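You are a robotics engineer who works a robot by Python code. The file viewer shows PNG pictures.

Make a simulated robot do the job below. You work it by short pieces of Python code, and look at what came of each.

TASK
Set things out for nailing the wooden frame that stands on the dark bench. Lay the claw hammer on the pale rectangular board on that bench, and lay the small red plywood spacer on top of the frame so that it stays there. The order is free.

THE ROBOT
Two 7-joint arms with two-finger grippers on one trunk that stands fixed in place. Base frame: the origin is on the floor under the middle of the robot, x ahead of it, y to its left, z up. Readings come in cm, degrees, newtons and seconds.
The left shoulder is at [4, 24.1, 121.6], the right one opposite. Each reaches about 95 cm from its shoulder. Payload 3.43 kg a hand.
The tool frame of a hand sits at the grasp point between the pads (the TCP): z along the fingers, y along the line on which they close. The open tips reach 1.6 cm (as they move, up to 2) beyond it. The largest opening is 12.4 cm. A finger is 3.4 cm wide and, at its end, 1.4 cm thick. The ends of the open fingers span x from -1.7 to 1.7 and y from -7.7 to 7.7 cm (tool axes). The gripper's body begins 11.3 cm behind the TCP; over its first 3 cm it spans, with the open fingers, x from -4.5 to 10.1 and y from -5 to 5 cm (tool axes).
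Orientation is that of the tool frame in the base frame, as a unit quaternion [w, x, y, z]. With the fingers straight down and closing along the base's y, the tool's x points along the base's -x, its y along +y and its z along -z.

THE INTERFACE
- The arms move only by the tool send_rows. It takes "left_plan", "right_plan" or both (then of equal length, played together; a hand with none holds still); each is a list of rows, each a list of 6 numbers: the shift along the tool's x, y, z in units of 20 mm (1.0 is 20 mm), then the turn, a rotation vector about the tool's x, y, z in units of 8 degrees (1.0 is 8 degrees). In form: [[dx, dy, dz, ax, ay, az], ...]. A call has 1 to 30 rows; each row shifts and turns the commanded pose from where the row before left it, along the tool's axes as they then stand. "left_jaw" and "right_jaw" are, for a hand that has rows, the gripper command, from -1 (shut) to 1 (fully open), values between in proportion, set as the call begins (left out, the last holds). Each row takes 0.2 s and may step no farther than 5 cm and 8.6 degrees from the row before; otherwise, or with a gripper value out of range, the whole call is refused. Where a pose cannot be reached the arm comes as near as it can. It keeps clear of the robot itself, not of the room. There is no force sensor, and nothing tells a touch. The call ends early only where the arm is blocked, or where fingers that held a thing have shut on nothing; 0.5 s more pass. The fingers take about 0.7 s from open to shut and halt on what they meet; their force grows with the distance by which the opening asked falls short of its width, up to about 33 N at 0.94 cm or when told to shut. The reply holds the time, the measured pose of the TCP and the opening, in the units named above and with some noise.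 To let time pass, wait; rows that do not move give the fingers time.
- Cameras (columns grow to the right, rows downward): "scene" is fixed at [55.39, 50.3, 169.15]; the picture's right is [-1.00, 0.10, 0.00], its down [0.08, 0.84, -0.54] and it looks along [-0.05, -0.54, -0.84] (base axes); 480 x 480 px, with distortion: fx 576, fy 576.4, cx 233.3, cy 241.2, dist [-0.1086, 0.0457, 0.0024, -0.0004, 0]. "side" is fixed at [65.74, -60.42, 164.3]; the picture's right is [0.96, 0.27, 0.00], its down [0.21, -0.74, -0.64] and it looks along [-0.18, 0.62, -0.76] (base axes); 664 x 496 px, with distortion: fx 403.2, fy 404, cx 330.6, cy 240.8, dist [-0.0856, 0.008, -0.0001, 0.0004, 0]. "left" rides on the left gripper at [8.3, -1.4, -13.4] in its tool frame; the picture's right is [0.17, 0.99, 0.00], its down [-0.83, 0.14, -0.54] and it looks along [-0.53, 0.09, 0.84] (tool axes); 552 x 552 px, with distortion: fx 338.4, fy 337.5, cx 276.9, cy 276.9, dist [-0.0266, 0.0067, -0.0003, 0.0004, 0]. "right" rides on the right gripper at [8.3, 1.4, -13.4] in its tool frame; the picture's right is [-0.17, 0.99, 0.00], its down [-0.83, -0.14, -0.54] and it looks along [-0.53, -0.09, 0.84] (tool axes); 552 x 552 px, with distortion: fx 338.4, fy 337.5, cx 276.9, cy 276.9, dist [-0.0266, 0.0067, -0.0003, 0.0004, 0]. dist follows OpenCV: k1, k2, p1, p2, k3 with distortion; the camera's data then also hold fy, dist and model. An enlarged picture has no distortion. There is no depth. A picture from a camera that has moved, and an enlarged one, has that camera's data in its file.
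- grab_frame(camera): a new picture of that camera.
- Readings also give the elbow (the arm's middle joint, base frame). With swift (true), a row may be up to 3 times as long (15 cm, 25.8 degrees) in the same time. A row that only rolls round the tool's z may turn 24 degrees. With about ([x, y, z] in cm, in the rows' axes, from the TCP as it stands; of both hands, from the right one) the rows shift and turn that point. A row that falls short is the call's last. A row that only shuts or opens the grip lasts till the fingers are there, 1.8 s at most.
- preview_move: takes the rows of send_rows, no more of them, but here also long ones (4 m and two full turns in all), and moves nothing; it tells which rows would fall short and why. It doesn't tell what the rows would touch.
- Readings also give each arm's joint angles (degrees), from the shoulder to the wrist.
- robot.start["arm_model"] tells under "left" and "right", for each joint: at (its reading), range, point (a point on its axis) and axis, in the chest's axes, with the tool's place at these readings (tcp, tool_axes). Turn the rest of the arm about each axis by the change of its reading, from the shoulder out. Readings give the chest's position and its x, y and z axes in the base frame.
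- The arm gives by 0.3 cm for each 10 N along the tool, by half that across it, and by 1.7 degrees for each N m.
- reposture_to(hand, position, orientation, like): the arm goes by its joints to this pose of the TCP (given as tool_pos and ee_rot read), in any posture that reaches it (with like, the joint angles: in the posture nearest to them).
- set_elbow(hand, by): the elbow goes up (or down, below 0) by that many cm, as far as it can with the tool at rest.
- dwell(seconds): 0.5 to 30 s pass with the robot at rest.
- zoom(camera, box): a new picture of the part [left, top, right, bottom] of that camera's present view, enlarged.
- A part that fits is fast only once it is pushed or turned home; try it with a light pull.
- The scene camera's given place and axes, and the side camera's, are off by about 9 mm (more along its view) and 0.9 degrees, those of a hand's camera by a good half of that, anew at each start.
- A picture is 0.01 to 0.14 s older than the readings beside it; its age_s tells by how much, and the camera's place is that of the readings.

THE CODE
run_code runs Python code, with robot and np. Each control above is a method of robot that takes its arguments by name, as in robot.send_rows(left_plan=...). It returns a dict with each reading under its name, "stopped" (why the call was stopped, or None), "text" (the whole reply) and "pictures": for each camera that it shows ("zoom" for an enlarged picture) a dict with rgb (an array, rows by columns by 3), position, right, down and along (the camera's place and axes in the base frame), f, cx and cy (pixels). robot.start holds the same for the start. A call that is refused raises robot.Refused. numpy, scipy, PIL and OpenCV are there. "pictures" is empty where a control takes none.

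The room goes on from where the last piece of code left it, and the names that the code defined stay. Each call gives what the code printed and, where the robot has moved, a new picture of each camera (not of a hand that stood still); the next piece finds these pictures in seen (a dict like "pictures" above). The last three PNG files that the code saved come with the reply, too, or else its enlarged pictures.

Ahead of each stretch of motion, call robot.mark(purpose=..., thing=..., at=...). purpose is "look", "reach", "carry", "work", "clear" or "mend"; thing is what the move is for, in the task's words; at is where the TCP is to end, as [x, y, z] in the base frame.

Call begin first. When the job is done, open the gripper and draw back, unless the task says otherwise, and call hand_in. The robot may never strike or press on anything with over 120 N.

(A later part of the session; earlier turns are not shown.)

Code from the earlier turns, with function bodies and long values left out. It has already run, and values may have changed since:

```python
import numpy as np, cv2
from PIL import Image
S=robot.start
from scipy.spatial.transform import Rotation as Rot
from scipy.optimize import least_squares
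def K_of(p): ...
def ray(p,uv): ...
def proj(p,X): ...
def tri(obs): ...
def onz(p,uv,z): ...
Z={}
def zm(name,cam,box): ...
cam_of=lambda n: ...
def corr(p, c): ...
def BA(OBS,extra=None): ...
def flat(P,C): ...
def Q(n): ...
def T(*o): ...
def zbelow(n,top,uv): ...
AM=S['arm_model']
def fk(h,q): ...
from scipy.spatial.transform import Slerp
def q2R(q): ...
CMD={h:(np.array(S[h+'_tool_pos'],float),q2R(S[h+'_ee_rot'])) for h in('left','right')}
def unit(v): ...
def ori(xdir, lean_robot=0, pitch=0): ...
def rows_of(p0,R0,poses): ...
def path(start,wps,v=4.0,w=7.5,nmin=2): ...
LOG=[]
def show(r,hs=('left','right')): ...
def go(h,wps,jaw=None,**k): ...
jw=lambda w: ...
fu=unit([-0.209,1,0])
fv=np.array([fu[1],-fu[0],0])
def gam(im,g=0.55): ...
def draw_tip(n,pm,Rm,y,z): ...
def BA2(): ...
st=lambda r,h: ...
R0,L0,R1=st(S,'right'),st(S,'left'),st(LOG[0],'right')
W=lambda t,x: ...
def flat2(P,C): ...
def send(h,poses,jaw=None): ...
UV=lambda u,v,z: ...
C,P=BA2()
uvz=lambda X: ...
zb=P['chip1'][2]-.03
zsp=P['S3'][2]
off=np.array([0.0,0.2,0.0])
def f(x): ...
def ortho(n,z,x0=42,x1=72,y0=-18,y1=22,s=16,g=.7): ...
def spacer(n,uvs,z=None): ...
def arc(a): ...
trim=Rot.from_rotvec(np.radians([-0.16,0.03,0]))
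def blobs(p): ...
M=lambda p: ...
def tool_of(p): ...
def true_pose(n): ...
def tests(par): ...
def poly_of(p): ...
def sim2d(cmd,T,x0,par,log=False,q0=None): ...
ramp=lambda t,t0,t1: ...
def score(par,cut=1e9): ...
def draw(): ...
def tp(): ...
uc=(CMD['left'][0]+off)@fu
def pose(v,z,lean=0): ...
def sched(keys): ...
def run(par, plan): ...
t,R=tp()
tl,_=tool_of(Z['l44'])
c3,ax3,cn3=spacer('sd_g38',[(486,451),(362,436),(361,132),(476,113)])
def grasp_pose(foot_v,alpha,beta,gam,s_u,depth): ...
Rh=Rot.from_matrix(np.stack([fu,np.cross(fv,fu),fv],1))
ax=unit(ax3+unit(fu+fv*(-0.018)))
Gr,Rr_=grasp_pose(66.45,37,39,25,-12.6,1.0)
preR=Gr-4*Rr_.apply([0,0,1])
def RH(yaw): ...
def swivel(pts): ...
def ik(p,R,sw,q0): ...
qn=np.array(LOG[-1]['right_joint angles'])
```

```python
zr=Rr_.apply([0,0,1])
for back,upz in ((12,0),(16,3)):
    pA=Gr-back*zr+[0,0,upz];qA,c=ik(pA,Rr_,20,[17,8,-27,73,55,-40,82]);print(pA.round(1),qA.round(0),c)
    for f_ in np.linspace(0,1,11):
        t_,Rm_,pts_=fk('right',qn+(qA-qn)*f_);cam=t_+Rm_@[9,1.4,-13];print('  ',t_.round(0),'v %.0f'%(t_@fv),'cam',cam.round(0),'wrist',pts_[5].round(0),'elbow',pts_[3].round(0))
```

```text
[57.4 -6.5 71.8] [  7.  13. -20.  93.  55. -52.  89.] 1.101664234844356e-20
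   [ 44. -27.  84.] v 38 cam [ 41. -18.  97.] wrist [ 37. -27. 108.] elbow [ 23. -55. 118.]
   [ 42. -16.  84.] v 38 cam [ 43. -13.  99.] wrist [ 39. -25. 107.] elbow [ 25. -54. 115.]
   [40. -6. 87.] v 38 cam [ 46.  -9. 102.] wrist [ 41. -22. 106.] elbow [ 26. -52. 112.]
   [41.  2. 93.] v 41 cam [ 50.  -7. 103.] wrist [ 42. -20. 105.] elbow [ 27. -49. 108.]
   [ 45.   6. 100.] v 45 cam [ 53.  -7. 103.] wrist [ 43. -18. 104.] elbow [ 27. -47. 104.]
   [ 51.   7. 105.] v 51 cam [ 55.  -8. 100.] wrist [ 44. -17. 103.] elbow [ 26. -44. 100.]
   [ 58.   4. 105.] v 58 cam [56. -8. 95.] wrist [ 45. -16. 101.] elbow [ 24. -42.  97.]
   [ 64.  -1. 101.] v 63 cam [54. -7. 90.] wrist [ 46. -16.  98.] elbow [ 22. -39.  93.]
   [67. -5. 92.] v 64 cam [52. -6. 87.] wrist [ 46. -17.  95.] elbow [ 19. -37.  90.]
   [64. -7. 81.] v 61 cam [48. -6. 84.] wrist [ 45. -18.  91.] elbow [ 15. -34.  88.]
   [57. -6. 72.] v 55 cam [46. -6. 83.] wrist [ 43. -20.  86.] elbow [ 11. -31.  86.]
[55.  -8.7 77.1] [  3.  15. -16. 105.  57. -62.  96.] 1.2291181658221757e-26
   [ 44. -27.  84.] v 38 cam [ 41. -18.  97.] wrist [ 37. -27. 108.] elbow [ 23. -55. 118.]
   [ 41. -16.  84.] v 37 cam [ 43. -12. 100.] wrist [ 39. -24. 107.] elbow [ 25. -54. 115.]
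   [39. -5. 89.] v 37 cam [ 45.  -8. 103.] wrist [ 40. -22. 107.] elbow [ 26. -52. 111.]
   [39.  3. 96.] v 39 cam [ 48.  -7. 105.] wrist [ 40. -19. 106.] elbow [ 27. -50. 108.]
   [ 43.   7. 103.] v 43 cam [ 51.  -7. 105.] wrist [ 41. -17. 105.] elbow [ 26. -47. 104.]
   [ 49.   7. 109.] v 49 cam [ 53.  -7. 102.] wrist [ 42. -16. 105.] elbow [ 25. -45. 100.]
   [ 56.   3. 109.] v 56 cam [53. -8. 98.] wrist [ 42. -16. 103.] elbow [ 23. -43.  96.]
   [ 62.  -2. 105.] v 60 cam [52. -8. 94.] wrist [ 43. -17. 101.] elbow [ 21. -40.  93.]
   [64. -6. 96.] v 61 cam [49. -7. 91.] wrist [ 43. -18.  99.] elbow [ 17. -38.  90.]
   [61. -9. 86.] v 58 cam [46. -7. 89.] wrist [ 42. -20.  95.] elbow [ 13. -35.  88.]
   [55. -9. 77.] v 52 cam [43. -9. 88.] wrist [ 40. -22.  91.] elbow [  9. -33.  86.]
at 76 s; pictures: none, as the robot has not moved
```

```python
GAM=32
Gr,Rr_=grasp_pose(66.45,37,40,GAM,-12.6,1.0);zr=Rr_.apply([0,0,1]);preR=Gr-4*zr
tests_=dict(park=CMD['right'],pre=(preR,Rr_),grasp=(Gr,Rr_))
for u,y in((-30,10),(-36,5),(-36,10),(-42,5)):
    tests_['p%d_%d'%(u,y)]=(UV(u,66,100.8),RH(y));tests_['b%d_%d'%(u,y)]=(UV(u,60,104),RH(y))
for nm,(p,R_) in tests_.items():
    print(nm,[(sw,ik(p,R_,sw,[40,15,-50,80,-130,45,-80])[0][4:].round(0).tolist()) for sw in (10,30,50,70)])
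for sw in (20,30,45):
    q,c=ik(*CMD['right'],sw,qn);print(sw,q.round(0),fk('right',q)[2][3].round(1))
for nm,x in dict(lowknuckle=[-1.3,-5.9,-11.5],body=[-3,-5.5,-12],body2=[-3,-5.5,-16],rear=[-7,-2,-13],rear2=[-7,-2,-18],cam=[10,3,-11.5],cam2=[10,3,-15],upkn=[1.3,5.9,-11.5],upbody=[3,5.5,-16]).items():
    X=Gr+Rr_.apply(x);print(nm,X.round(1),uvz(X))
```

```text
park [(10, [102.0, 180.0, -177.0]), (30, [146.0, 150.0, -129.0]), (50, [174.0, 129.0, -98.0]), (70, [-165.0, 109.0, -73.0])]
pre [(10, [-138.0, 52.0, -142.0]), (30, [-125.0, 40.0, -130.0]), (50, [-112.0, 27.0, -119.0]), (70, [-99.0, 14.0, -109.0])]
grasp [(10, [-131.0, 45.0, -146.0]), (30, [-116.0, 35.0, -137.0]), (50, [-99.0, 24.0, -130.0]), (70, [-73.0, 13.0, -133.0])]
p-30_10 [(10, [-152.0, 36.0, -123.0]), (30, [-165.0, 27.0, -89.0]), (50, [166.0, 24.0, -45.0]), (70, [141.0, 31.0, -8.0])]
b-30_10 [(10, [-158.0, 45.0, -120.0]), (30, [-169.0, 35.0, -89.0]), (50, [170.0, 32.0, -52.0]), (70, [147.0, 37.0, -18.0])]
p-36_5 [(10, [-151.0, 36.0, -124.0]), (30, [-165.0, 26.0, -90.0]), (50, [166.0, 24.0, -45.0]), (70, [141.0, 30.0, -8.0])]
b-36_5 [(10, [-156.0, 45.0, -121.0]), (30, [-167.0, 35.0, -91.0]), (50, [172.0, 31.0, -53.0]), (70, [148.0, 35.0, -18.0])]
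p-36_10 [(10, [-139.0, 40.0, -136.0]), (30, [-144.0, 26.0, -109.0]), (50, [-172.0, 17.0, -61.0]), (70, [143.0, 20.0, -4.0])]
b-36_10 [(10, [-146.0, 48.0, -131.0]), (30, [-150.0, 34.0, -105.0]), (50, [-171.0, 24.0, -66.0]), (70, [154.0, 25.0, -18.0])]
p-42_5 [(10, [-139.0, 39.0, -136.0]), (30, [-142.0, 25.0, -110.0]), (50, [-171.0, 16.0, -62.0]), (70, [142.0, 20.0, -2.0])]
b-42_5 [(10, [-145.0, 48.0, -132.0]), (30, [-148.0, 33.0, -106.0]), (50, [-168.0, 23.0, -67.0]), (70, [154.0, 24.0, -17.0])]
20 [   8.   18.   -5.  128.  128.  162. -149.] [ 12.2 -35.1  87.5]
30 [  10.   26.  -10.  128.  146.  150. -129.] [ 12.5 -39.9  89.5]
45 [  14.   39.  -20.  128.  168.  134. -105.] [ 13.7 -46.2  93.9]
lowknuckle [55.6 -9.1 66.2] [-20.31  52.6   66.24]
body [ 56.6 -10.7  66.2] [-22.01  53.23  66.24]
body2 [ 54.5 -13.3  68.4] [-24.15  50.65  68.42]
rear [ 60.6 -13.8  68.1] [-25.92  56.48  68.1 ]
rear2 [ 58.  -17.1  70.8] [-28.59  53.25  70.83]
cam [54.7  0.5 76.9] [-10.72  53.67  76.91]
cam2 [52.9 -1.8 78.8] [-12.59  51.41  78.81]
upkn [61.6 -5.6 76.2] [-18.06  59.12  76.16]
upbody [58.  -7.3 78.9] [-19.03  55.25  78.89]
at 76 s; pictures: none, as the robot has not moved
```

```python
tr=st(LOG[-1],'right')
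a=zm('sd_rg','side',[195,250,335,365]);b=zm('sc_rg','scene',[215,45,330,160])
def boxdraw(n,boxes,tr):
    im=gam(Z[n]['rgb'],.7).copy()
    for (lo,hi),col in boxes:
        c=np.array([[x,y,z] for x in(lo[0],hi[0]) for y in(lo[1],hi[1]) for z in(lo[2],hi[2])]);uv=proj(Q(n),tr[0]+tr[1].apply(c)).round().astype(int)
        for i in range(8):
            for j in (1,2,4):
                if not i&j:cv2.line(im,tuple(map(int,uv[i])),tuple(map(int,uv[i|j])),col,1)
    return im
bx=[(([-2.2,-5,-14.8],[2.2,5,-11.3]),(255,0,0)),(([-4.5,-1.6,-15],[-2.2,1.6,-11.3]),(0,255,0)),(([7,0,-15],[10.1,2.8,-12]),(255,255,0))]
Image.fromarray(boxdraw('sd_rg',bx,tr)).save('o1.png');Image.fromarray(boxdraw('sc_rg',bx,tr)).save('o2.png')
s3=Slerp([0,1],Rot.concatenate([CMD['right'][1],Rr_]));pA=Gr-9*zr+[0,0,2]
for f_ in (.4,.6,.8,1):
    p=CMD['right'][0]+(pA-CMD['right'][0])*f_
    print(f_,[(sw,ik(p,s3(f_),sw,[40,15,-50,80,-130,45,-80])[0][4:].round(0).tolist()) for sw in (25,50,75,90)])
print(robot.preview_move(right_plan=rows_of(*CMD['right'],[(pA,Rr_),(preR,Rr_),(Gr,Rr_)]))['text'])
```

```text
0.4 [(25, [177.0, 105.0, -112.0]), (50, [-168.0, 88.0, -86.0]), (75, [-157.0, 70.0, -61.0]), (90, [-153.0, 59.0, -46.0])]
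0.6 [(25, [-170.0, 85.0, -110.0]), (50, [-159.0, 69.0, -86.0]), (75, [-153.0, 53.0, -60.0]), (90, [-154.0, 43.0, -43.0])]
0.8 [(25, [-156.0, 68.0, -114.0]), (50, [-147.0, 51.0, -91.0]), (75, [-146.0, 34.0, -63.0]), (90, [-153.0, 26.0, -40.0])]
1 [(25, [-137.0, 52.0, -127.0]), (50, [-125.0, 35.0, -108.0]), (75, [-121.0, 16.0, -83.0]), (90, [-148.0, 7.0, -40.0])]
every row is in reach
at 76 s; pictures: scene, side, sc_rg.png, o1.png, o2.png
```

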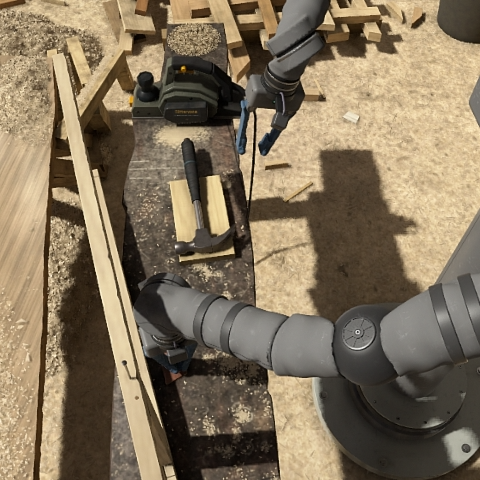

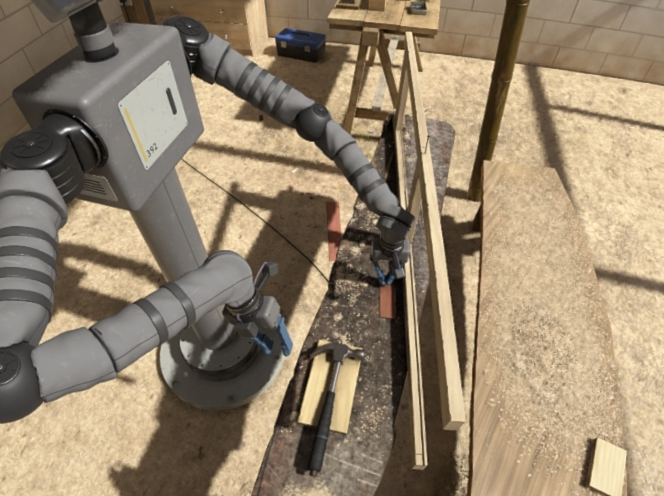

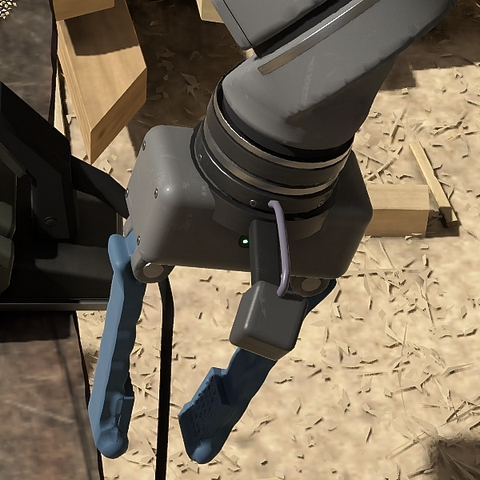

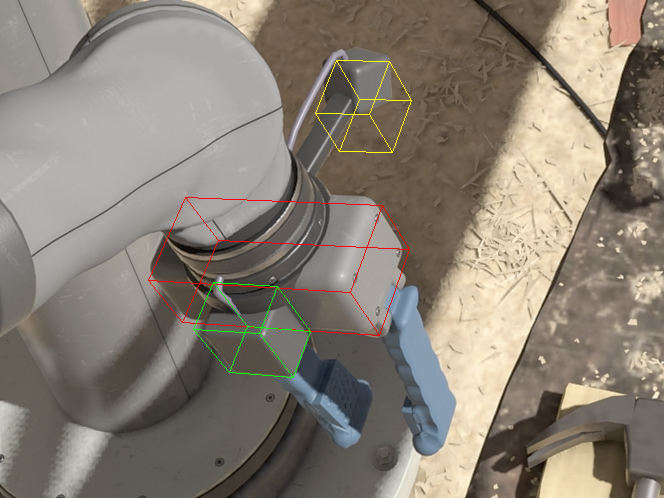

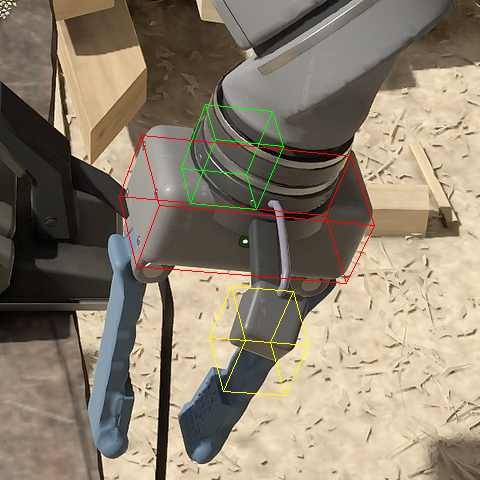

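```python
robot.mark(purpose='reach',thing='red plywood spacer',at=Gr.tolist())
wps=[(pA,Rr_)]
poses,rows=path(CMD['right'],wps,v=3.5);t=robot.preview_move(right_plan=rows)['text'];print(t)
if 'every' in t:
    r=go('right',wps,jaw=jw(1.6),v=3.5)
    qn=np.array(r['right_joint angles']);print(swivel(fk('right',qn)[2]))
    q,c=ik(pA,Rr_,25,[20,10,-30,80,-137,52,-127]);by=float(fk('right',q)[2][3][2]-r['right_elbow'][2]);print(q.round(0),by)
```

```text
every row is in reach
10 rows
t 78.9 stopped None
right [59.98, -5.67, 71.89] cmd [59.91 -5.72 71.84] dR [-0.02 -0.31 -0.26] w 1.62 q [49.5, 36.9, -89.6, 83.5, -144.9, 8.4, -46.0] elbow [27.59, -43.55, 101.29]
87.49120977475872
[  14.   15.  -23.   83. -137.   52. -127.] -13.649561725320453
at 79 s; pictures: scene, right, side
```

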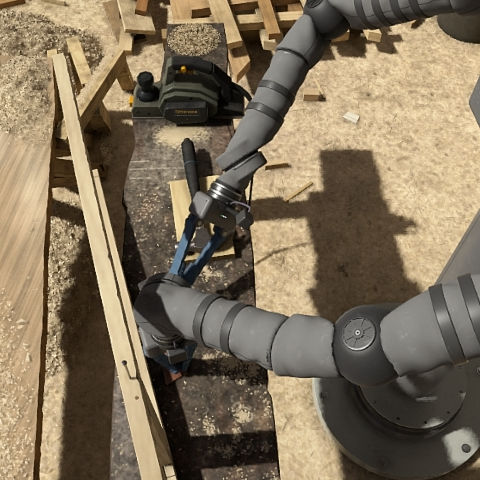

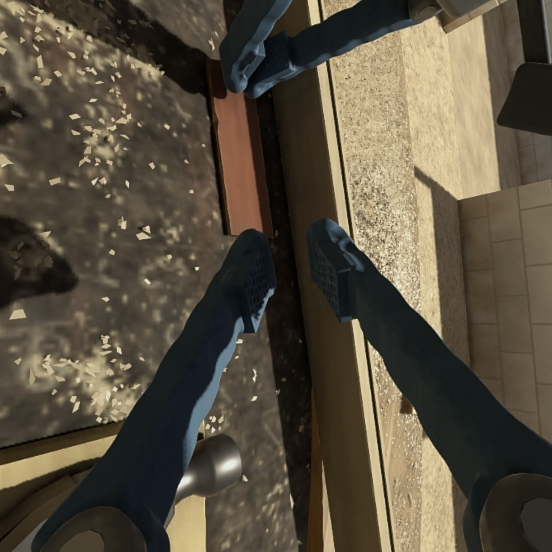

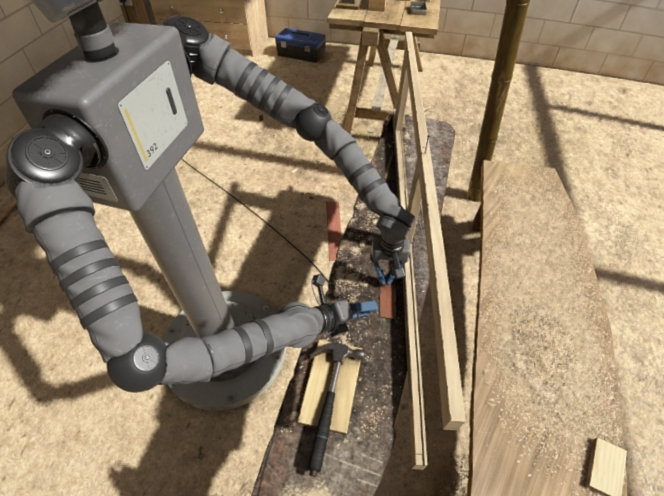

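```python
r=robot.set_elbow(hand='right',by=-13.6);LOG.append(r);show(r,['right'])
print(swivel(fk('right',r['right_joint angles'])[2]))
for u,yaw in((-20,10),(-26,10),(-30,7),(-36,7),(-42,5)):
    R_=RH(yaw);mid=Slerp([0,1],Rot.concatenate([Rr_,R_]))(.5)
    print(u,yaw,robot.preview_move(right_plan=rows_of(*CMD['right'],[(preR,Rr_),(Gr,Rr_),(pA,Rr_),(UV((u-17)/2,58,90),mid),(UV(u,61,104),R_),(UV(u,66,104),R_),(UV(u,66,100.8),R_),(UV(u,56,101),R_)]))['text'][:130])
zm('r20','right',[195,20,305,130]);zm('r21','right',[195,160,365,330])
```

```text
t 81.1 stopped None
right [59.98, -5.67, 71.91] cmd [59.91 -5.72 71.84] dR [-0.22 -0.39 -0.19] w 1.62 q [15.2, 17.4, -26.9, 83.5, -135.1, 48.7, -123.3] elbow [15.95, -33.75, 88.41]
29.465938671239424
-20 10 right hand would fall short: row 5, 6, 7, 8 (row 5: joint 5 at its end (1 is at the shoulder); short by 13.0 cm and 20.0 degrees; 
-26 10 every row is in reach
-30 7 every row is in reach
-36 7 every row is in reach
-42 5 every row is in reach
at 81 s; pictures: scene, side, r20.png, r21.png
```

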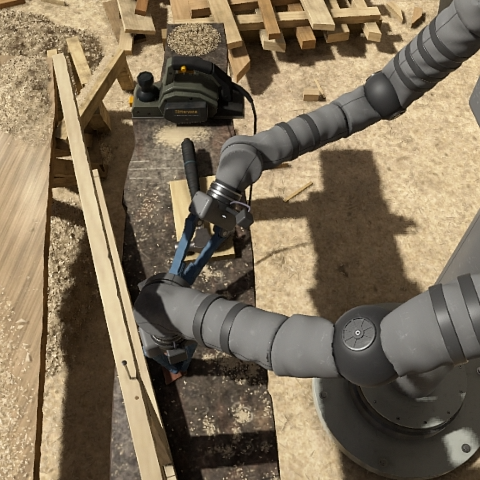

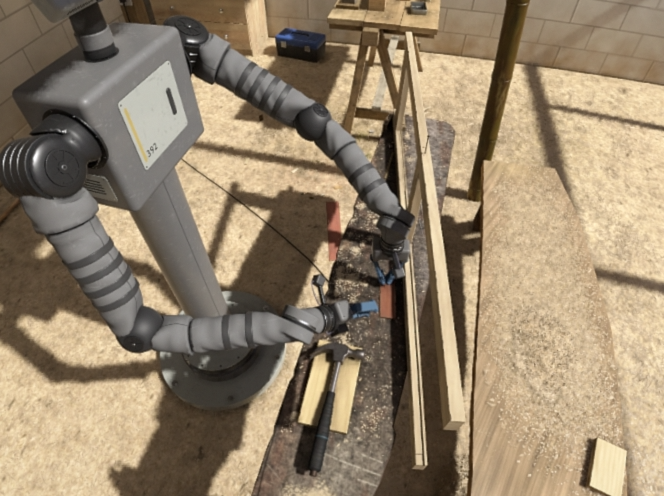

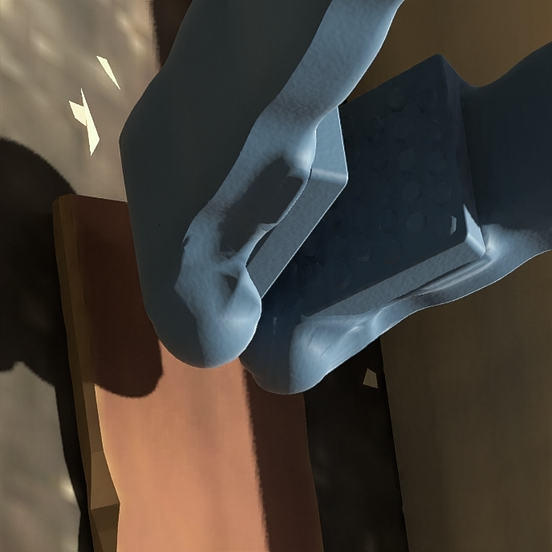

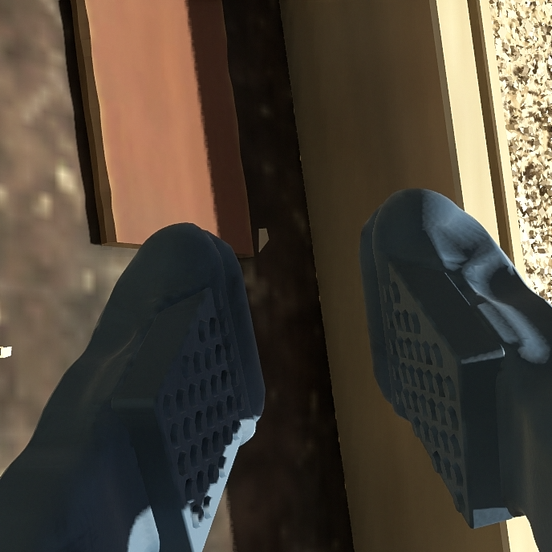

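```python
r=go('right',[(preR+[0,0,.3],Rr_)],v=2)
robot.mark(purpose='reach',thing='red plywood spacer',at=UV(uc,61.8,64.4).tolist())
r=send('left',[pose(62.4,65.2,-.4),pose(61.72,65.0,-1.0)]);t,R=tp()
if t@fv<62.1:
    r=send('left',[CMD['left']],jaw=jw(8.0));t,R=tp()
zm('l45','left',[110,140,350,380]);zm('sd_g41','side',[335,262,418,324]);zm('r22','right',[170,0,430,300])
tl,_=tool_of(Z['l45']);print(t-tl)
```

```text
4 rows
t 82.4 stopped None
right [62.63, -2.43, 67.45] cmd [62.53 -2.44 67.41] dR [-0.08 -0.45 -0.23] w 1.62 q [20.2, 11.0, -28.9, 68.0, -128.5, 42.2, -131.4] elbow [19.31, -29.46, 88.48]
t 83.3 stopped None
left [60.93, 9.47, 65.01] cmd [61.05  9.4  65.  ] dR [-0.07  0.09  0.32] w 0.0 q [61.5, 8.2, -91.7, 43.3, -127.5, 78.6, -61.1] elbow [36.09, 26.44, 103.99]
true [-3.09 61.77 64.92] roll -0.96 111 0.09 cmd [-3.09 61.72 65.  ]
t 84.5 stopped None
left [60.91, 9.48, 65.0] cmd [61.05  9.4  65.  ] dR [-0.07  0.09  0.32] w 7.97 q [61.5, 8.2, -91.8, 43.3, -127.5, 78.6, -61.1] elbow [36.09, 26.44, 103.99]
true [-3.08 61.7  64.88] roll -1.00 151 0.08 cmd [-3.09 61.72 65.  ]
[ 0.12026042 -0.0913995  -0.2288198 ]
at 85 s; pictures: scene, right, left, side, l45.png, sd_g41.png, r22.png
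```

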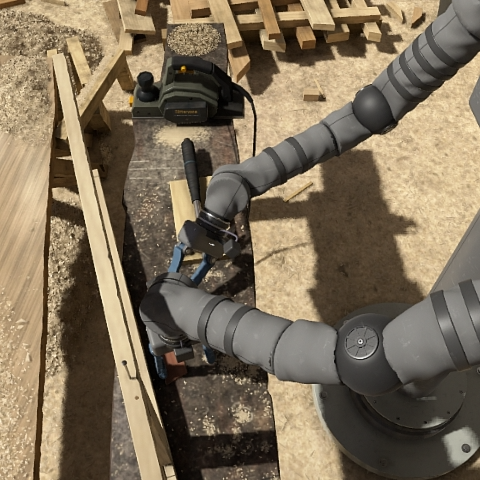

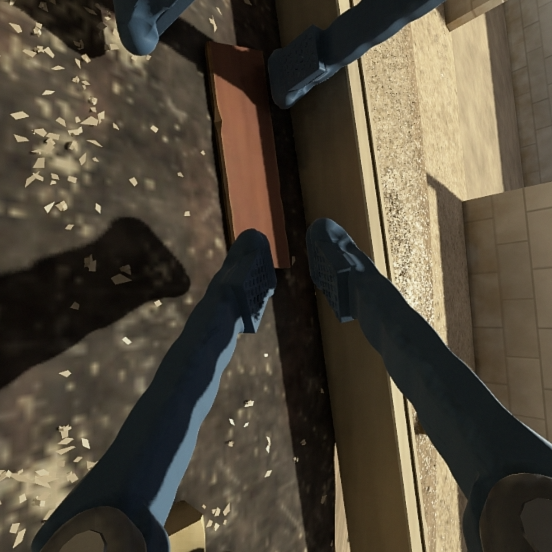

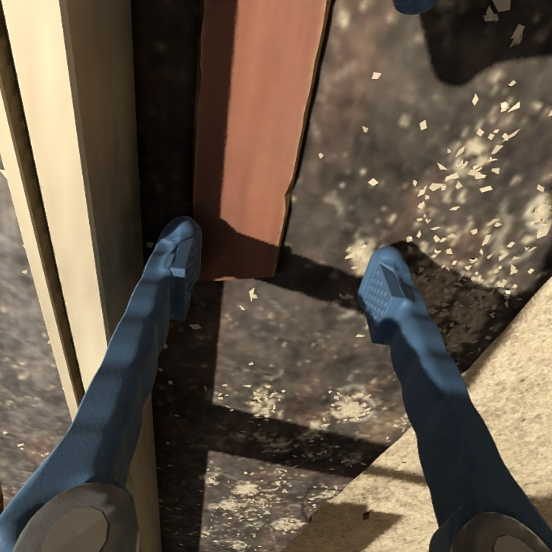

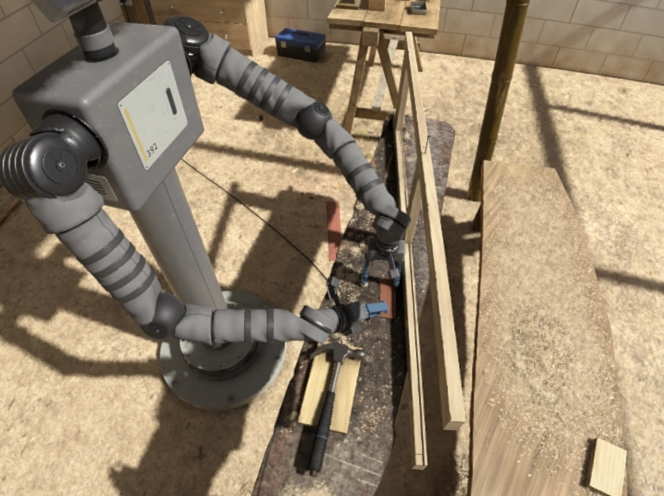

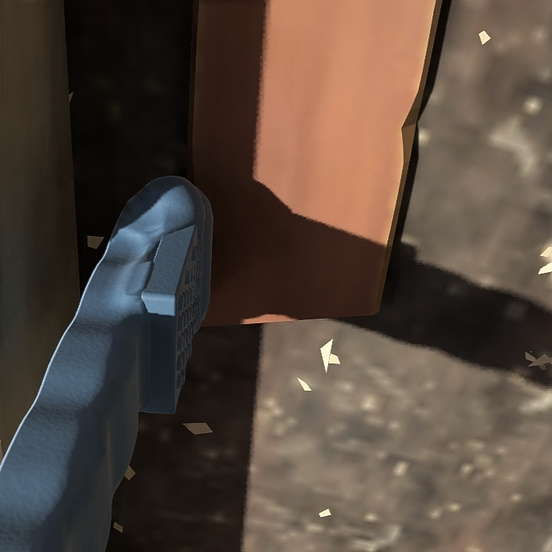

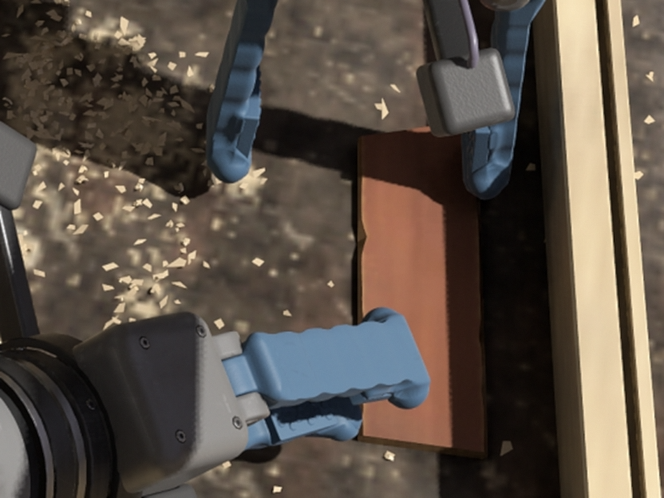

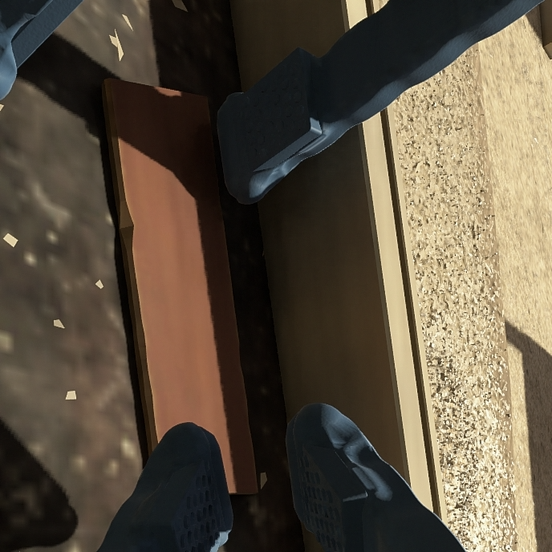

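```python
far=[uvz(onz(Q('l45'),uv,zsp+.1)+(t-tl)) for uv in[(193,0),(189,170)]];foot=[uvz(onz(Q('l45'),uv,zb+.2)+(t-tl)) for uv in[(65,0),(78,290)]];print(far,foot)
ve=far[1][1];v0=ve-0.6-3.99
robot.mark(purpose='work',thing='red plywood spacer',at=UV(uc,v0+.6,64.2).tolist())
r=send('left',[pose(v0,64.55,-1),pose(v0-.05,64.15,-1),pose(v0+.1,63.95,-1),pose(v0+.3,63.95,-1),pose(v0+.42,63.95,-1)]);t,R=tp();print('lip-edge',t@fv+r['left_gripper_width']/2-ve)
zm('l46','left',[110,140,350,380]);zm('sd_g42','side',[335,262,418,324]);zm('r23','right',[170,30,430,330])
```

```text
[array([-7.85, 66.41, 62.53]), array([-4.48, 66.35, 62.53])] [array([-7.36, 68.85, 62.16]), array([-0.9 , 68.84, 62.16])]
t 86.0 stopped None
left [61.62, 9.65, 64.27] cmd [61.5   9.5  63.95] dR [ 0.25 -0.61  0.32] w 7.97 q [60.9, 6.4, -91.4, 39.1, -127.0, 77.0, -62.8] elbow [36.01, 24.97, 103.69]
true [-3.13 62.36 64.14] roll -0.34 146 0.08 cmd [-3.09 62.18 63.95]
lip-edge -0.00990036861396959
at 86 s; pictures: scene, left, side, l46.png, sd_g42.png, r23.png
```

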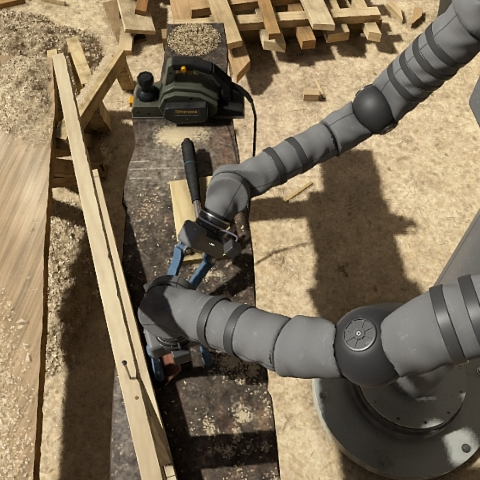

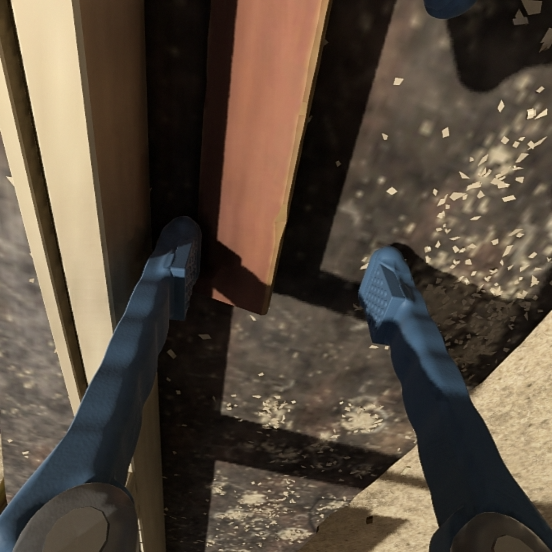

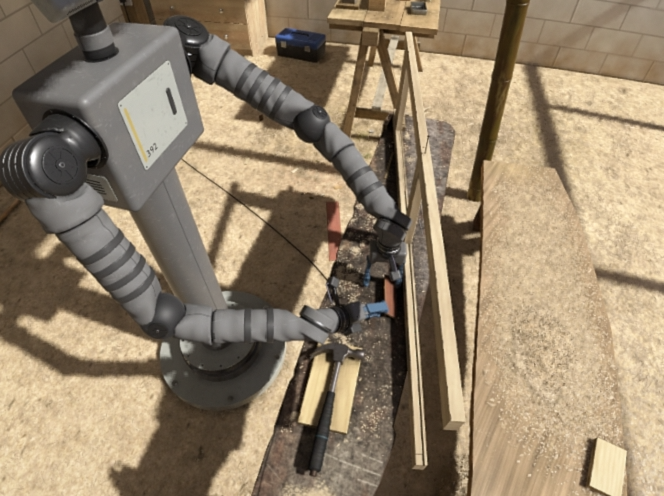

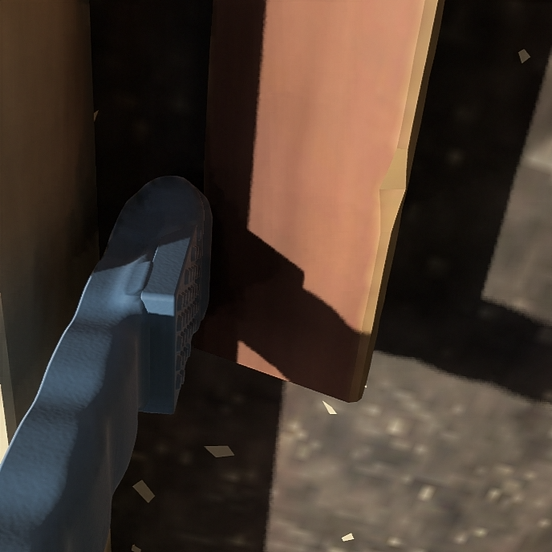

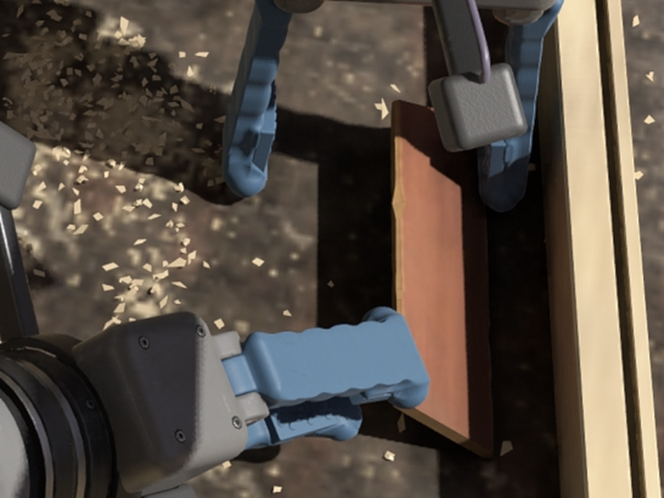

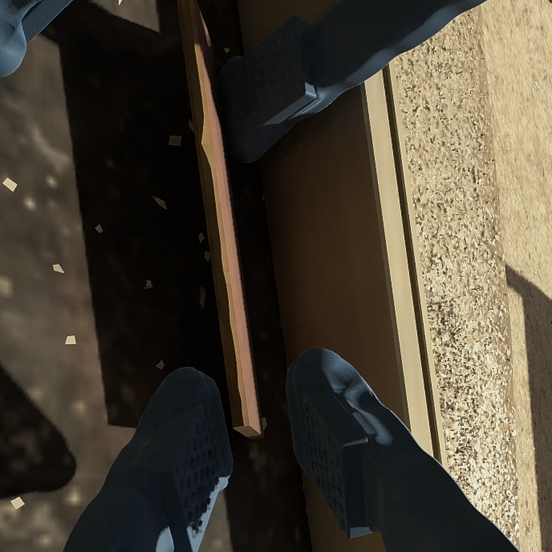

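```python
pR=S['pictures']['right'];tcp_r=np.linalg.solve(M(pR),R0[0]-pR['position']);Rcr=np.linalg.solve(M(pR),R0[1].as_matrix())
def tool_r(p): return p['position']+M(p)@tcp_r,Rot.from_matrix(M(p)@Rcr)
tr,Rt=tool_r(Z['r23']);inT=lambda X:Rt.inv().apply(X-tr).round(2)
X,e=T(('r23',(207,146)),('l46',(380,190)),('sd_g42',(402,203)));print('notch top',uvz(X),e,inT(X))
def onu(p,uv,u):
    o,v=ray(p,uv);return o+v*(u-o@fu)/(v@fu)
for nm,uv,u in(('S2 bot',(232,427),-14.6),('S2 top',(250,424),-14.6),('S1 bot',(247,436),-14.9),('S1 top',(262,433),-14.9)):
    X=onu(Q('r23'),uv,u);print(nm,uvz(X),inT(X))
print('S1',uvz(T(('r23',(262,433)),('sd_g42',(492,451)))[0]))
print('tips',[proj(Q('r23'),tr+Rt.apply([0,sy*.81,1.0]))[0].round(0) for sy in(-1,1)])
print('planned',inT(Gr),'cmd',inT(CMD['right'][0]))
print('chip on bench',uvz(onz(Q('r23'),(263,425),zb)),uvz(onz(Q('sd_g42'),(506,448),zb)))
```

```text
notch top [-5.94 63.25 64.59] [0.21, 0.19, 0.16] [ 5.98 -0.46  8.09]
S2 bot [-14.6   64.93  62.39] [-2.8  -1.13  5.83]
S2 top [-14.6   64.96  63.23] [-2.53 -0.46  5.39]
S1 bot [-14.9   68.83  59.36] [-5.65 -0.96  9.86]
S1 top [-14.9   67.57  61.38] [-4.46 -0.22  7.94]
S1 [-14.89  66.34  62.53]
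tips [array([226., 427.]), array([289., 418.])]
planned [ 0.04 -0.22  4.19] cmd [0.1  0.02 0.03]
chip on bench [-14.63  66.77  62.19] [-14.47  66.91  62.19]
at 86 s; pictures: none, as the robot has not moved
```

```python
Z['r22']['position'],Z['r22']['right'],Z['r22']['down'],Z['r22']['along']=[Z['r23'][k] for k in('position','right','down','along')]
for z in (62.4,62.7,63.0):
    c=[onz(Q('r22'),uv,z) for uv in[(258,494),(112,80),(209,99),(133,232)]]
    print(z,[uvz(a).tolist() for a in c],'len',np.linalg.norm(c[0]-c[2]).round(2))
print('known len',np.linalg.norm(P['S1']-P['S4']))
ch=[onz(Q('r22'),uv,zb+.03) for uv in[(117,46),(263,481)]];print([uvz(a) for a in ch],uvz(P['chip1']),uvz(onz(Q('l3b'),(184,95),zb+.03)))
zt2=62.7
c=[onz(Q('r22'),uv,zt2) for uv in[(258,494),(112,80),(209,99),(133,232)]]
a_=unit(c[2]-c[0]);n_=np.array([a_[1],-a_[0],0]);B=c[0]+n_*.1-[0,0,.48];S2=c[0]-n_*4.25+a_*.3
def rot(X,x): return B+n_*x[1]+Rot.from_rotvec(a_*np.radians(x[0])).apply(X-B)
f=lambda x:np.r_[proj(Q('r23'),rot(c[3],x))[0]-(207,146),proj(Q('r23'),rot(S2,x))[0]-(250,424),proj(Q('r23'),rot(c[0],x))[0]-(262,433)]
s=least_squares(f,[38,0]);print(s.x,s.fun.round(1))
E0=inT(rot(S2-n_*.15-[0,0,.25],s.x));E1=inT(rot(c[1]-n_*.15-[0,0,.25],s.x));print(E0,E1,inT(rot(B+[0,0,.24],s.x)))
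ze=E0[2]+(E1[2]-E0[2])*(0-E0[0])/(E1[0]-E0[0]);print('edge z',ze)
for adv in (3.4,3.7,4.0):
    for y in (-.35,-.55):print(adv,y,'depth %.2f'%((adv+.8-ze)*.848),'tip bottom %.2f'%((tr+Rt.apply([-1,y-.81-.75,adv+1.0]))[2]-.75))
```

```text
62.4 [[-15.13, 66.16, 62.4], [-1.7, 62.0, 62.4], [-0.65, 66.37, 62.4], [-6.47, 62.01, 62.4]] len 14.48
62.7 [[-15.13, 65.84, 62.7], [-1.97, 61.75, 62.7], [-0.94, 66.04, 62.7], [-6.65, 61.77, 62.7]] len 14.19
63.0 [[-15.14, 65.51, 63.0], [-2.24, 61.51, 63.0], [-1.24, 65.71, 63.0], [-6.83, 61.52, 63.0]] len 13.9
known len 14.285360180710226
[array([-0.28, 62.54, 62.22]), array([-14.67,  66.73,  62.22])] [2.000e-02 6.273e+01 6.222e+01] [-14.36  67.06  62.22]
[37.47978636 -0.17088861] [ 4.8  3.2 -3.9  3.2 -2.2  5.9]
[-0.98 -0.67  2.54] [ 9.84 -0.49  9.38] [-3.65 -0.49  6.18]
edge z 3.1595194085027725
3.4 -0.35 depth 0.88 tip bottom 62.42
3.4 -0.55 depth 0.88 tip bottom 62.27
3.7 -0.35 depth 1.14 tip bottom 62.26
3.7 -0.55 depth 1.14 tip bottom 62.10
4.0 -0.35 depth 1.39 tip bottom 62.09
4.0 -0.55 depth 1.39 tip bottom 61.94
at 86 s; pictures: none, as the robot has not moved
```

```python
p0,Rc_=CMD['right']
tg=p0+Rc_.apply([0.15,-0.52,3.7])
robot.mark(purpose='reach',thing='red plywood spacer',at=tg.tolist())
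poses=[(p0+Rc_.apply(a),Rc_) for a in([0.05,-0.4,0.4],[0.1,-0.52,1.4],[0.15,-0.52,2.6],[0.15,-0.52,3.35],[0.15,-0.52,3.7])]
t=robot.preview_move(right_plan=rows_of(*CMD['right'],poses))['text'];print(t)
if 'every' in t:
    r=send('right',poses)
    zm('sd_g43','side',[335,262,418,324]);zm('r24','right',[190,130,400,340])
```

```text
every row is in reach
t 87.4 stopped None
right [64.12, 0.07, 65.02] cmd [6.405e+01 2.000e-02 6.505e+01] dR [-0.03 -0.37 -0.18] w 1.62 q [24.1, 6.1, -29.4, 56.8, -123.0, 38.3, -138.3] elbow [21.44, -26.15, 89.23]
at 87 s; pictures: scene, right, side, sd_g43.png, r24.png
```

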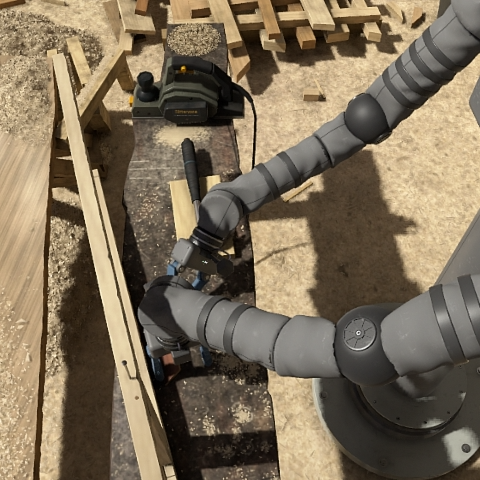

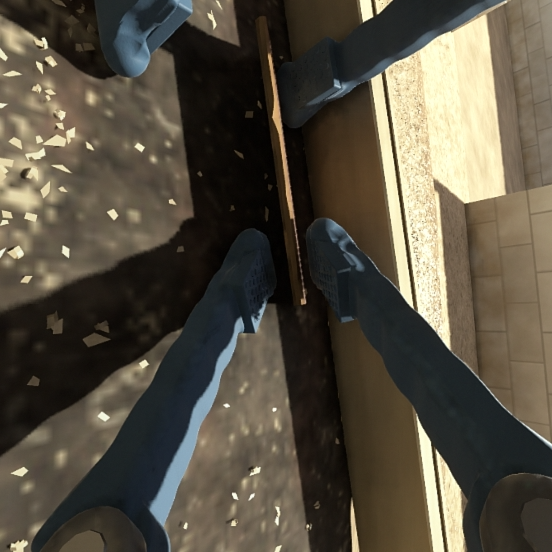

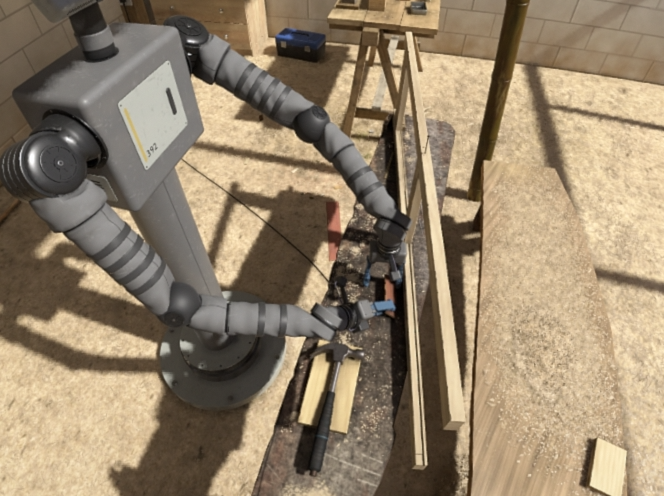

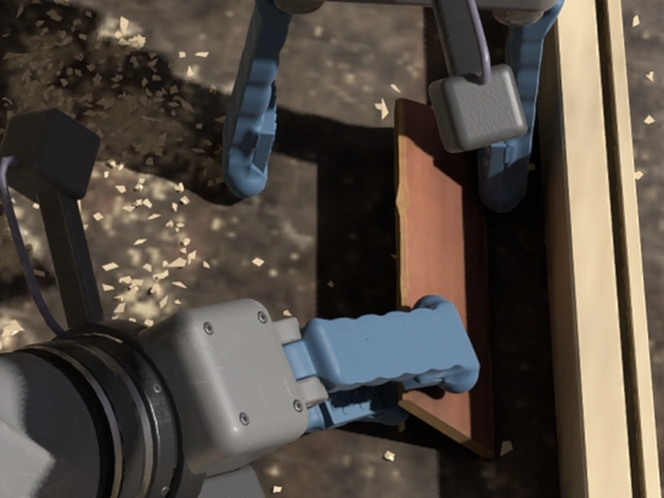

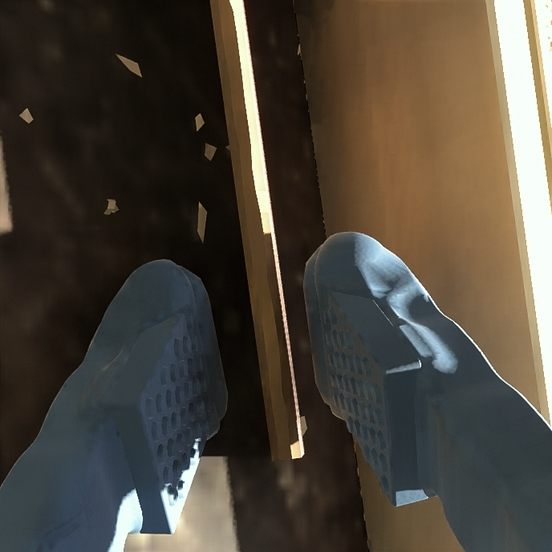

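```python
print(CMD['right'][0], CMD['left'][0])
r=robot.grab_frame(camera='right')
print(r['text'][:1500])
from PIL import Image
Image.fromarray(r['pictures']['right']['rgb']).save('r_now.png')
r=robot.grab_frame(camera='left')
Image.fromarray(r['pictures']['left']['rgb']).save('l_now.png')
r=robot.grab_frame(camera='side')
Image.fromarray(r['pictures']['side']['rgb']).save('sd_now.png')
```

```text
[6.40484729e+01 2.30801264e-02 6.50482606e+01] [61.49709969  9.49582658 63.95      ]
taken
at 87 s; pictures: r_now.png, l_now.png, sd_now.png
```

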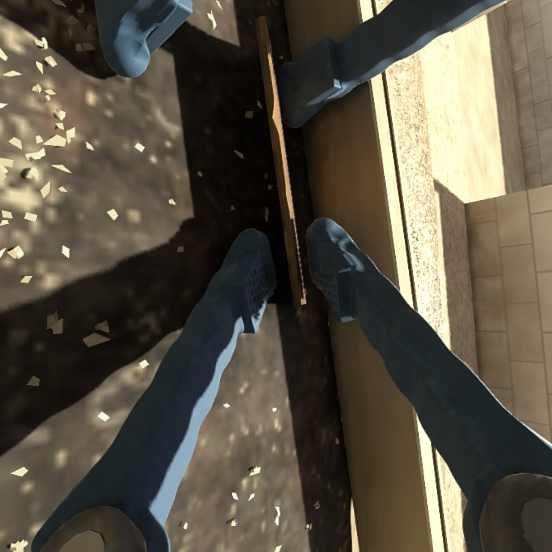

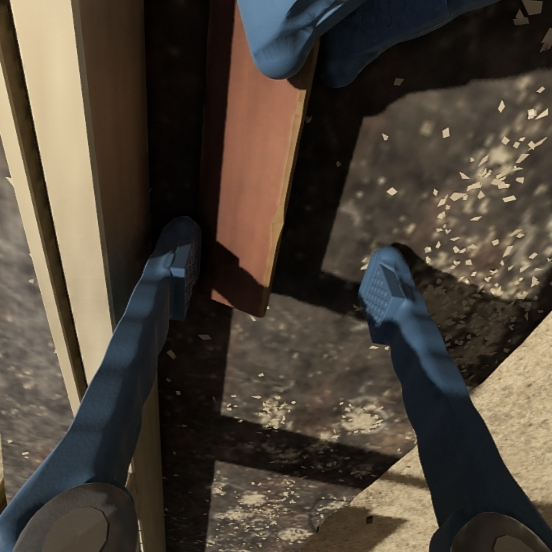

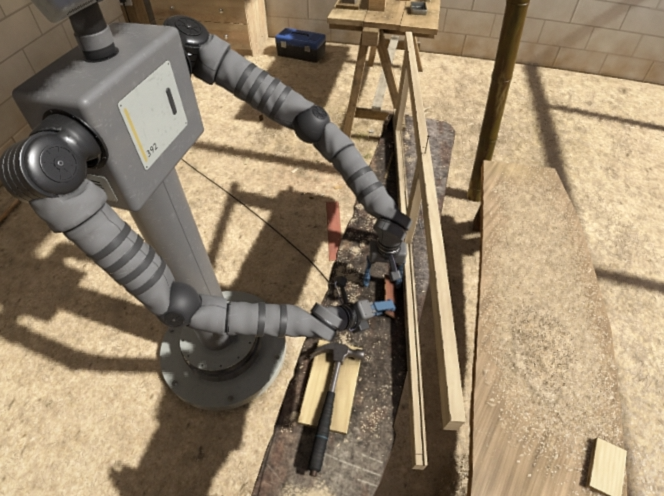

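```python
robot.mark(purpose='reach',thing='red plywood spacer',at=[float(x) for x in CMD['right'][0]])
r=send('right',[CMD['right']],jaw=-1)
print(r['text'])
```

```text
t 88.2 stopped None
right [64.17, 0.1, 65.0] cmd [6.405e+01 2.000e-02 6.505e+01] dR [-0.28 -0.53 -0.16] w 0.52 q [24.1, 6.0, -29.4, 56.6, -122.9, 38.1, -138.6] elbow [21.13, -26.54, 89.31]
clock: 88.2
left_tool_pos: [61.61, 9.64, 64.22]
left_ee_rot: [0.004, 0.78, -0.626, -0.002]
left_gripper_width: 8.0
left_joint angles: [60.9, 6.3, -91.4, 38.9, -126.9, 76.9, -63.0]
left_elbow: [35.99, 24.98, 103.36]
right_tool_pos: [64.17, 0.1, 65.0]
right_ee_rot: [0.066, 0.455, 0.751, 0.473]
right_gripper_width: 0.52
right_joint angles: [24.1, 6.0, -29.4, 56.6, -122.9, 38.1, -138.6]
right_elbow: [21.13, -26.54, 89.31]
right joints allow a turn about the tool's z of: [130.0, -40.0]
chest position: [-0.17, -0.01, 121.6]
chest axes: [[1.0, 0.0, 0.0002], [0.0, 1.0, 0.0], [-0.0002, 0.0, 1.0]]
at 88 s; pictures: scene, right, side
```

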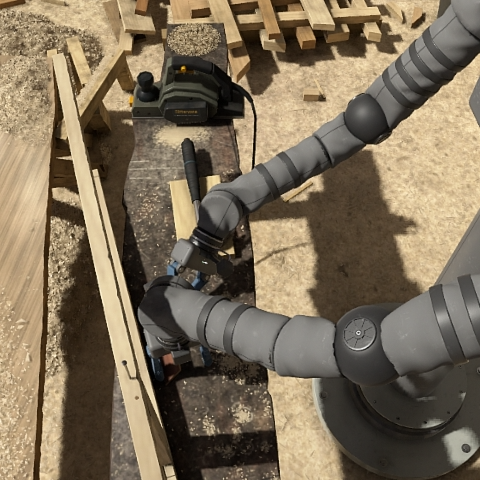

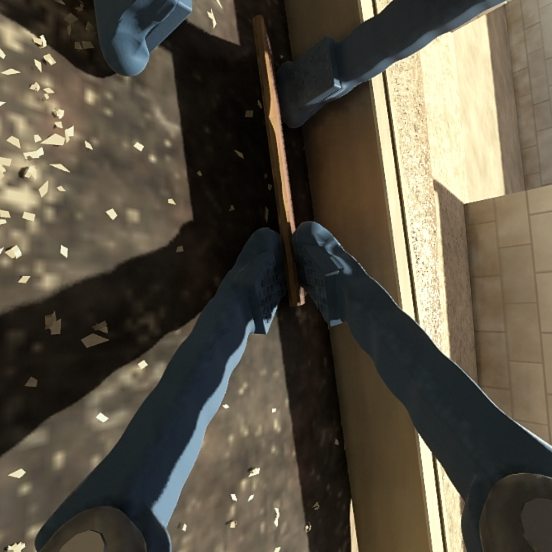

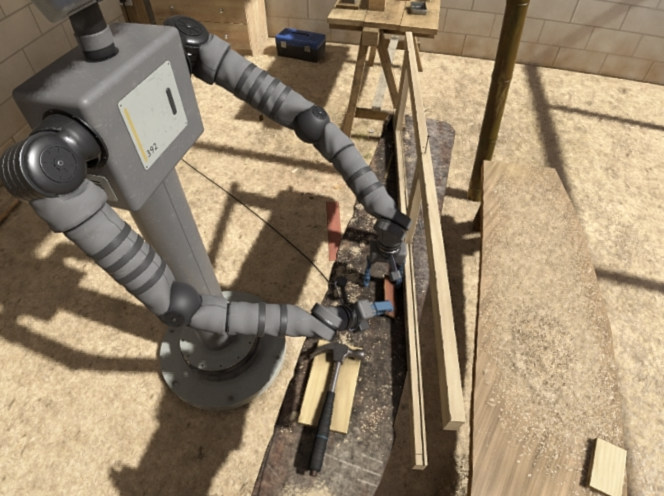

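```python
zm('r_g1','right',[220,190,380,350]); zm('l_g1','left',[140,0,470,330]); zm('sd_g1','side',[350,255,420,325])
print(uvz(CMD['left'][0]), uvz(CMD['right'][0]))
print(off, uc)
```

```text
[-3.29 62.14 63.95] [-13.08  62.7   65.05]
[0.  0.2 0. ] -3.090295038624127
at 88 s; pictures: r_g1.png, l_g1.png, sd_g1.png
```

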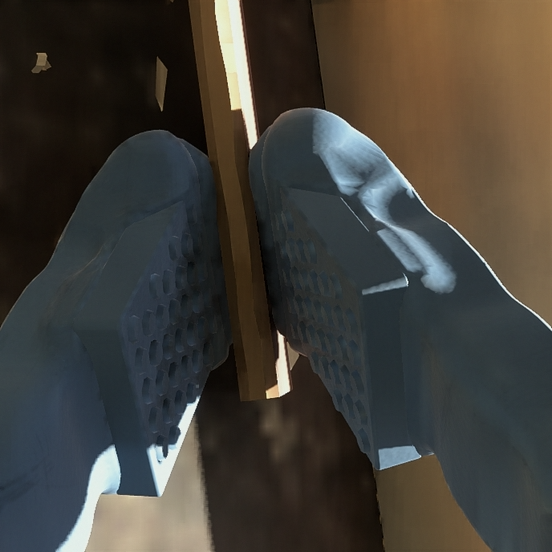

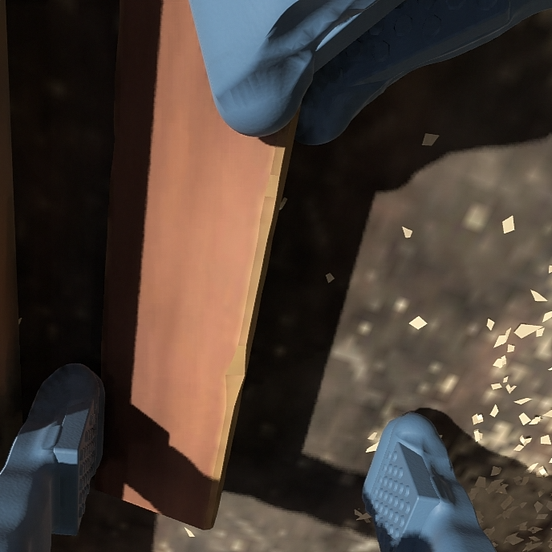

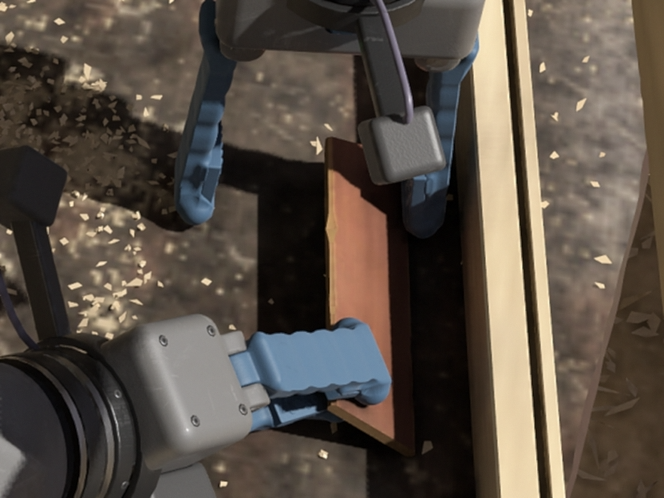

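```python
pr,Rr=CMD['right']
print('rcam',uvz(pr+Rr.apply([8.3,1.4,-13.4])), 'rbody',uvz(pr+Rr.apply([0,0,-13])))
pl,Rl=CMD['left']
print('lcam',uvz(pl+Rl.apply([8.3,-1.4,-13.4])))
print(uvz(np.array([42,22,85.])))
wl=[(pl+np.array([0,0,2.5])-0.05*fv,Rl),(UV(-1.5,60.8,70.5),trim*ori(-ax,1)),(UV(6,55,77),trim*ori(-ax,5)),(np.array([40,30,86.]),trim*ori(-ax,10))]
poses,rows=path(CMD['left'],wl,v=3.5)
for p,R in poses: print(uvz(p))
print(robot.preview_move(left_plan=rows)['text'])
```

```text
rcam [-13.22  51.52  76.25] rbody [-20.02  54.3   72.13]
lcam [-11.54  63.84  77.34]
[12.94 45.61 85.  ]
[-3.29 62.13 64.95]
[-3.03 61.89 67.75]
[-1.19 60.57 70.95]
[ 1.1  58.78 73.36]
[ 3.79 56.65 75.43]
[ 6.54 54.62 77.39]
[ 9.28 52.71 79.3 ]
[12.12 50.83 81.13]
[15.04 48.96 82.86]
[18.06 47.11 84.49]
[20.39 45.75 85.64]
[21.18 45.29 86.  ]
every row is in reach
at 88 s; pictures: scene, side
```

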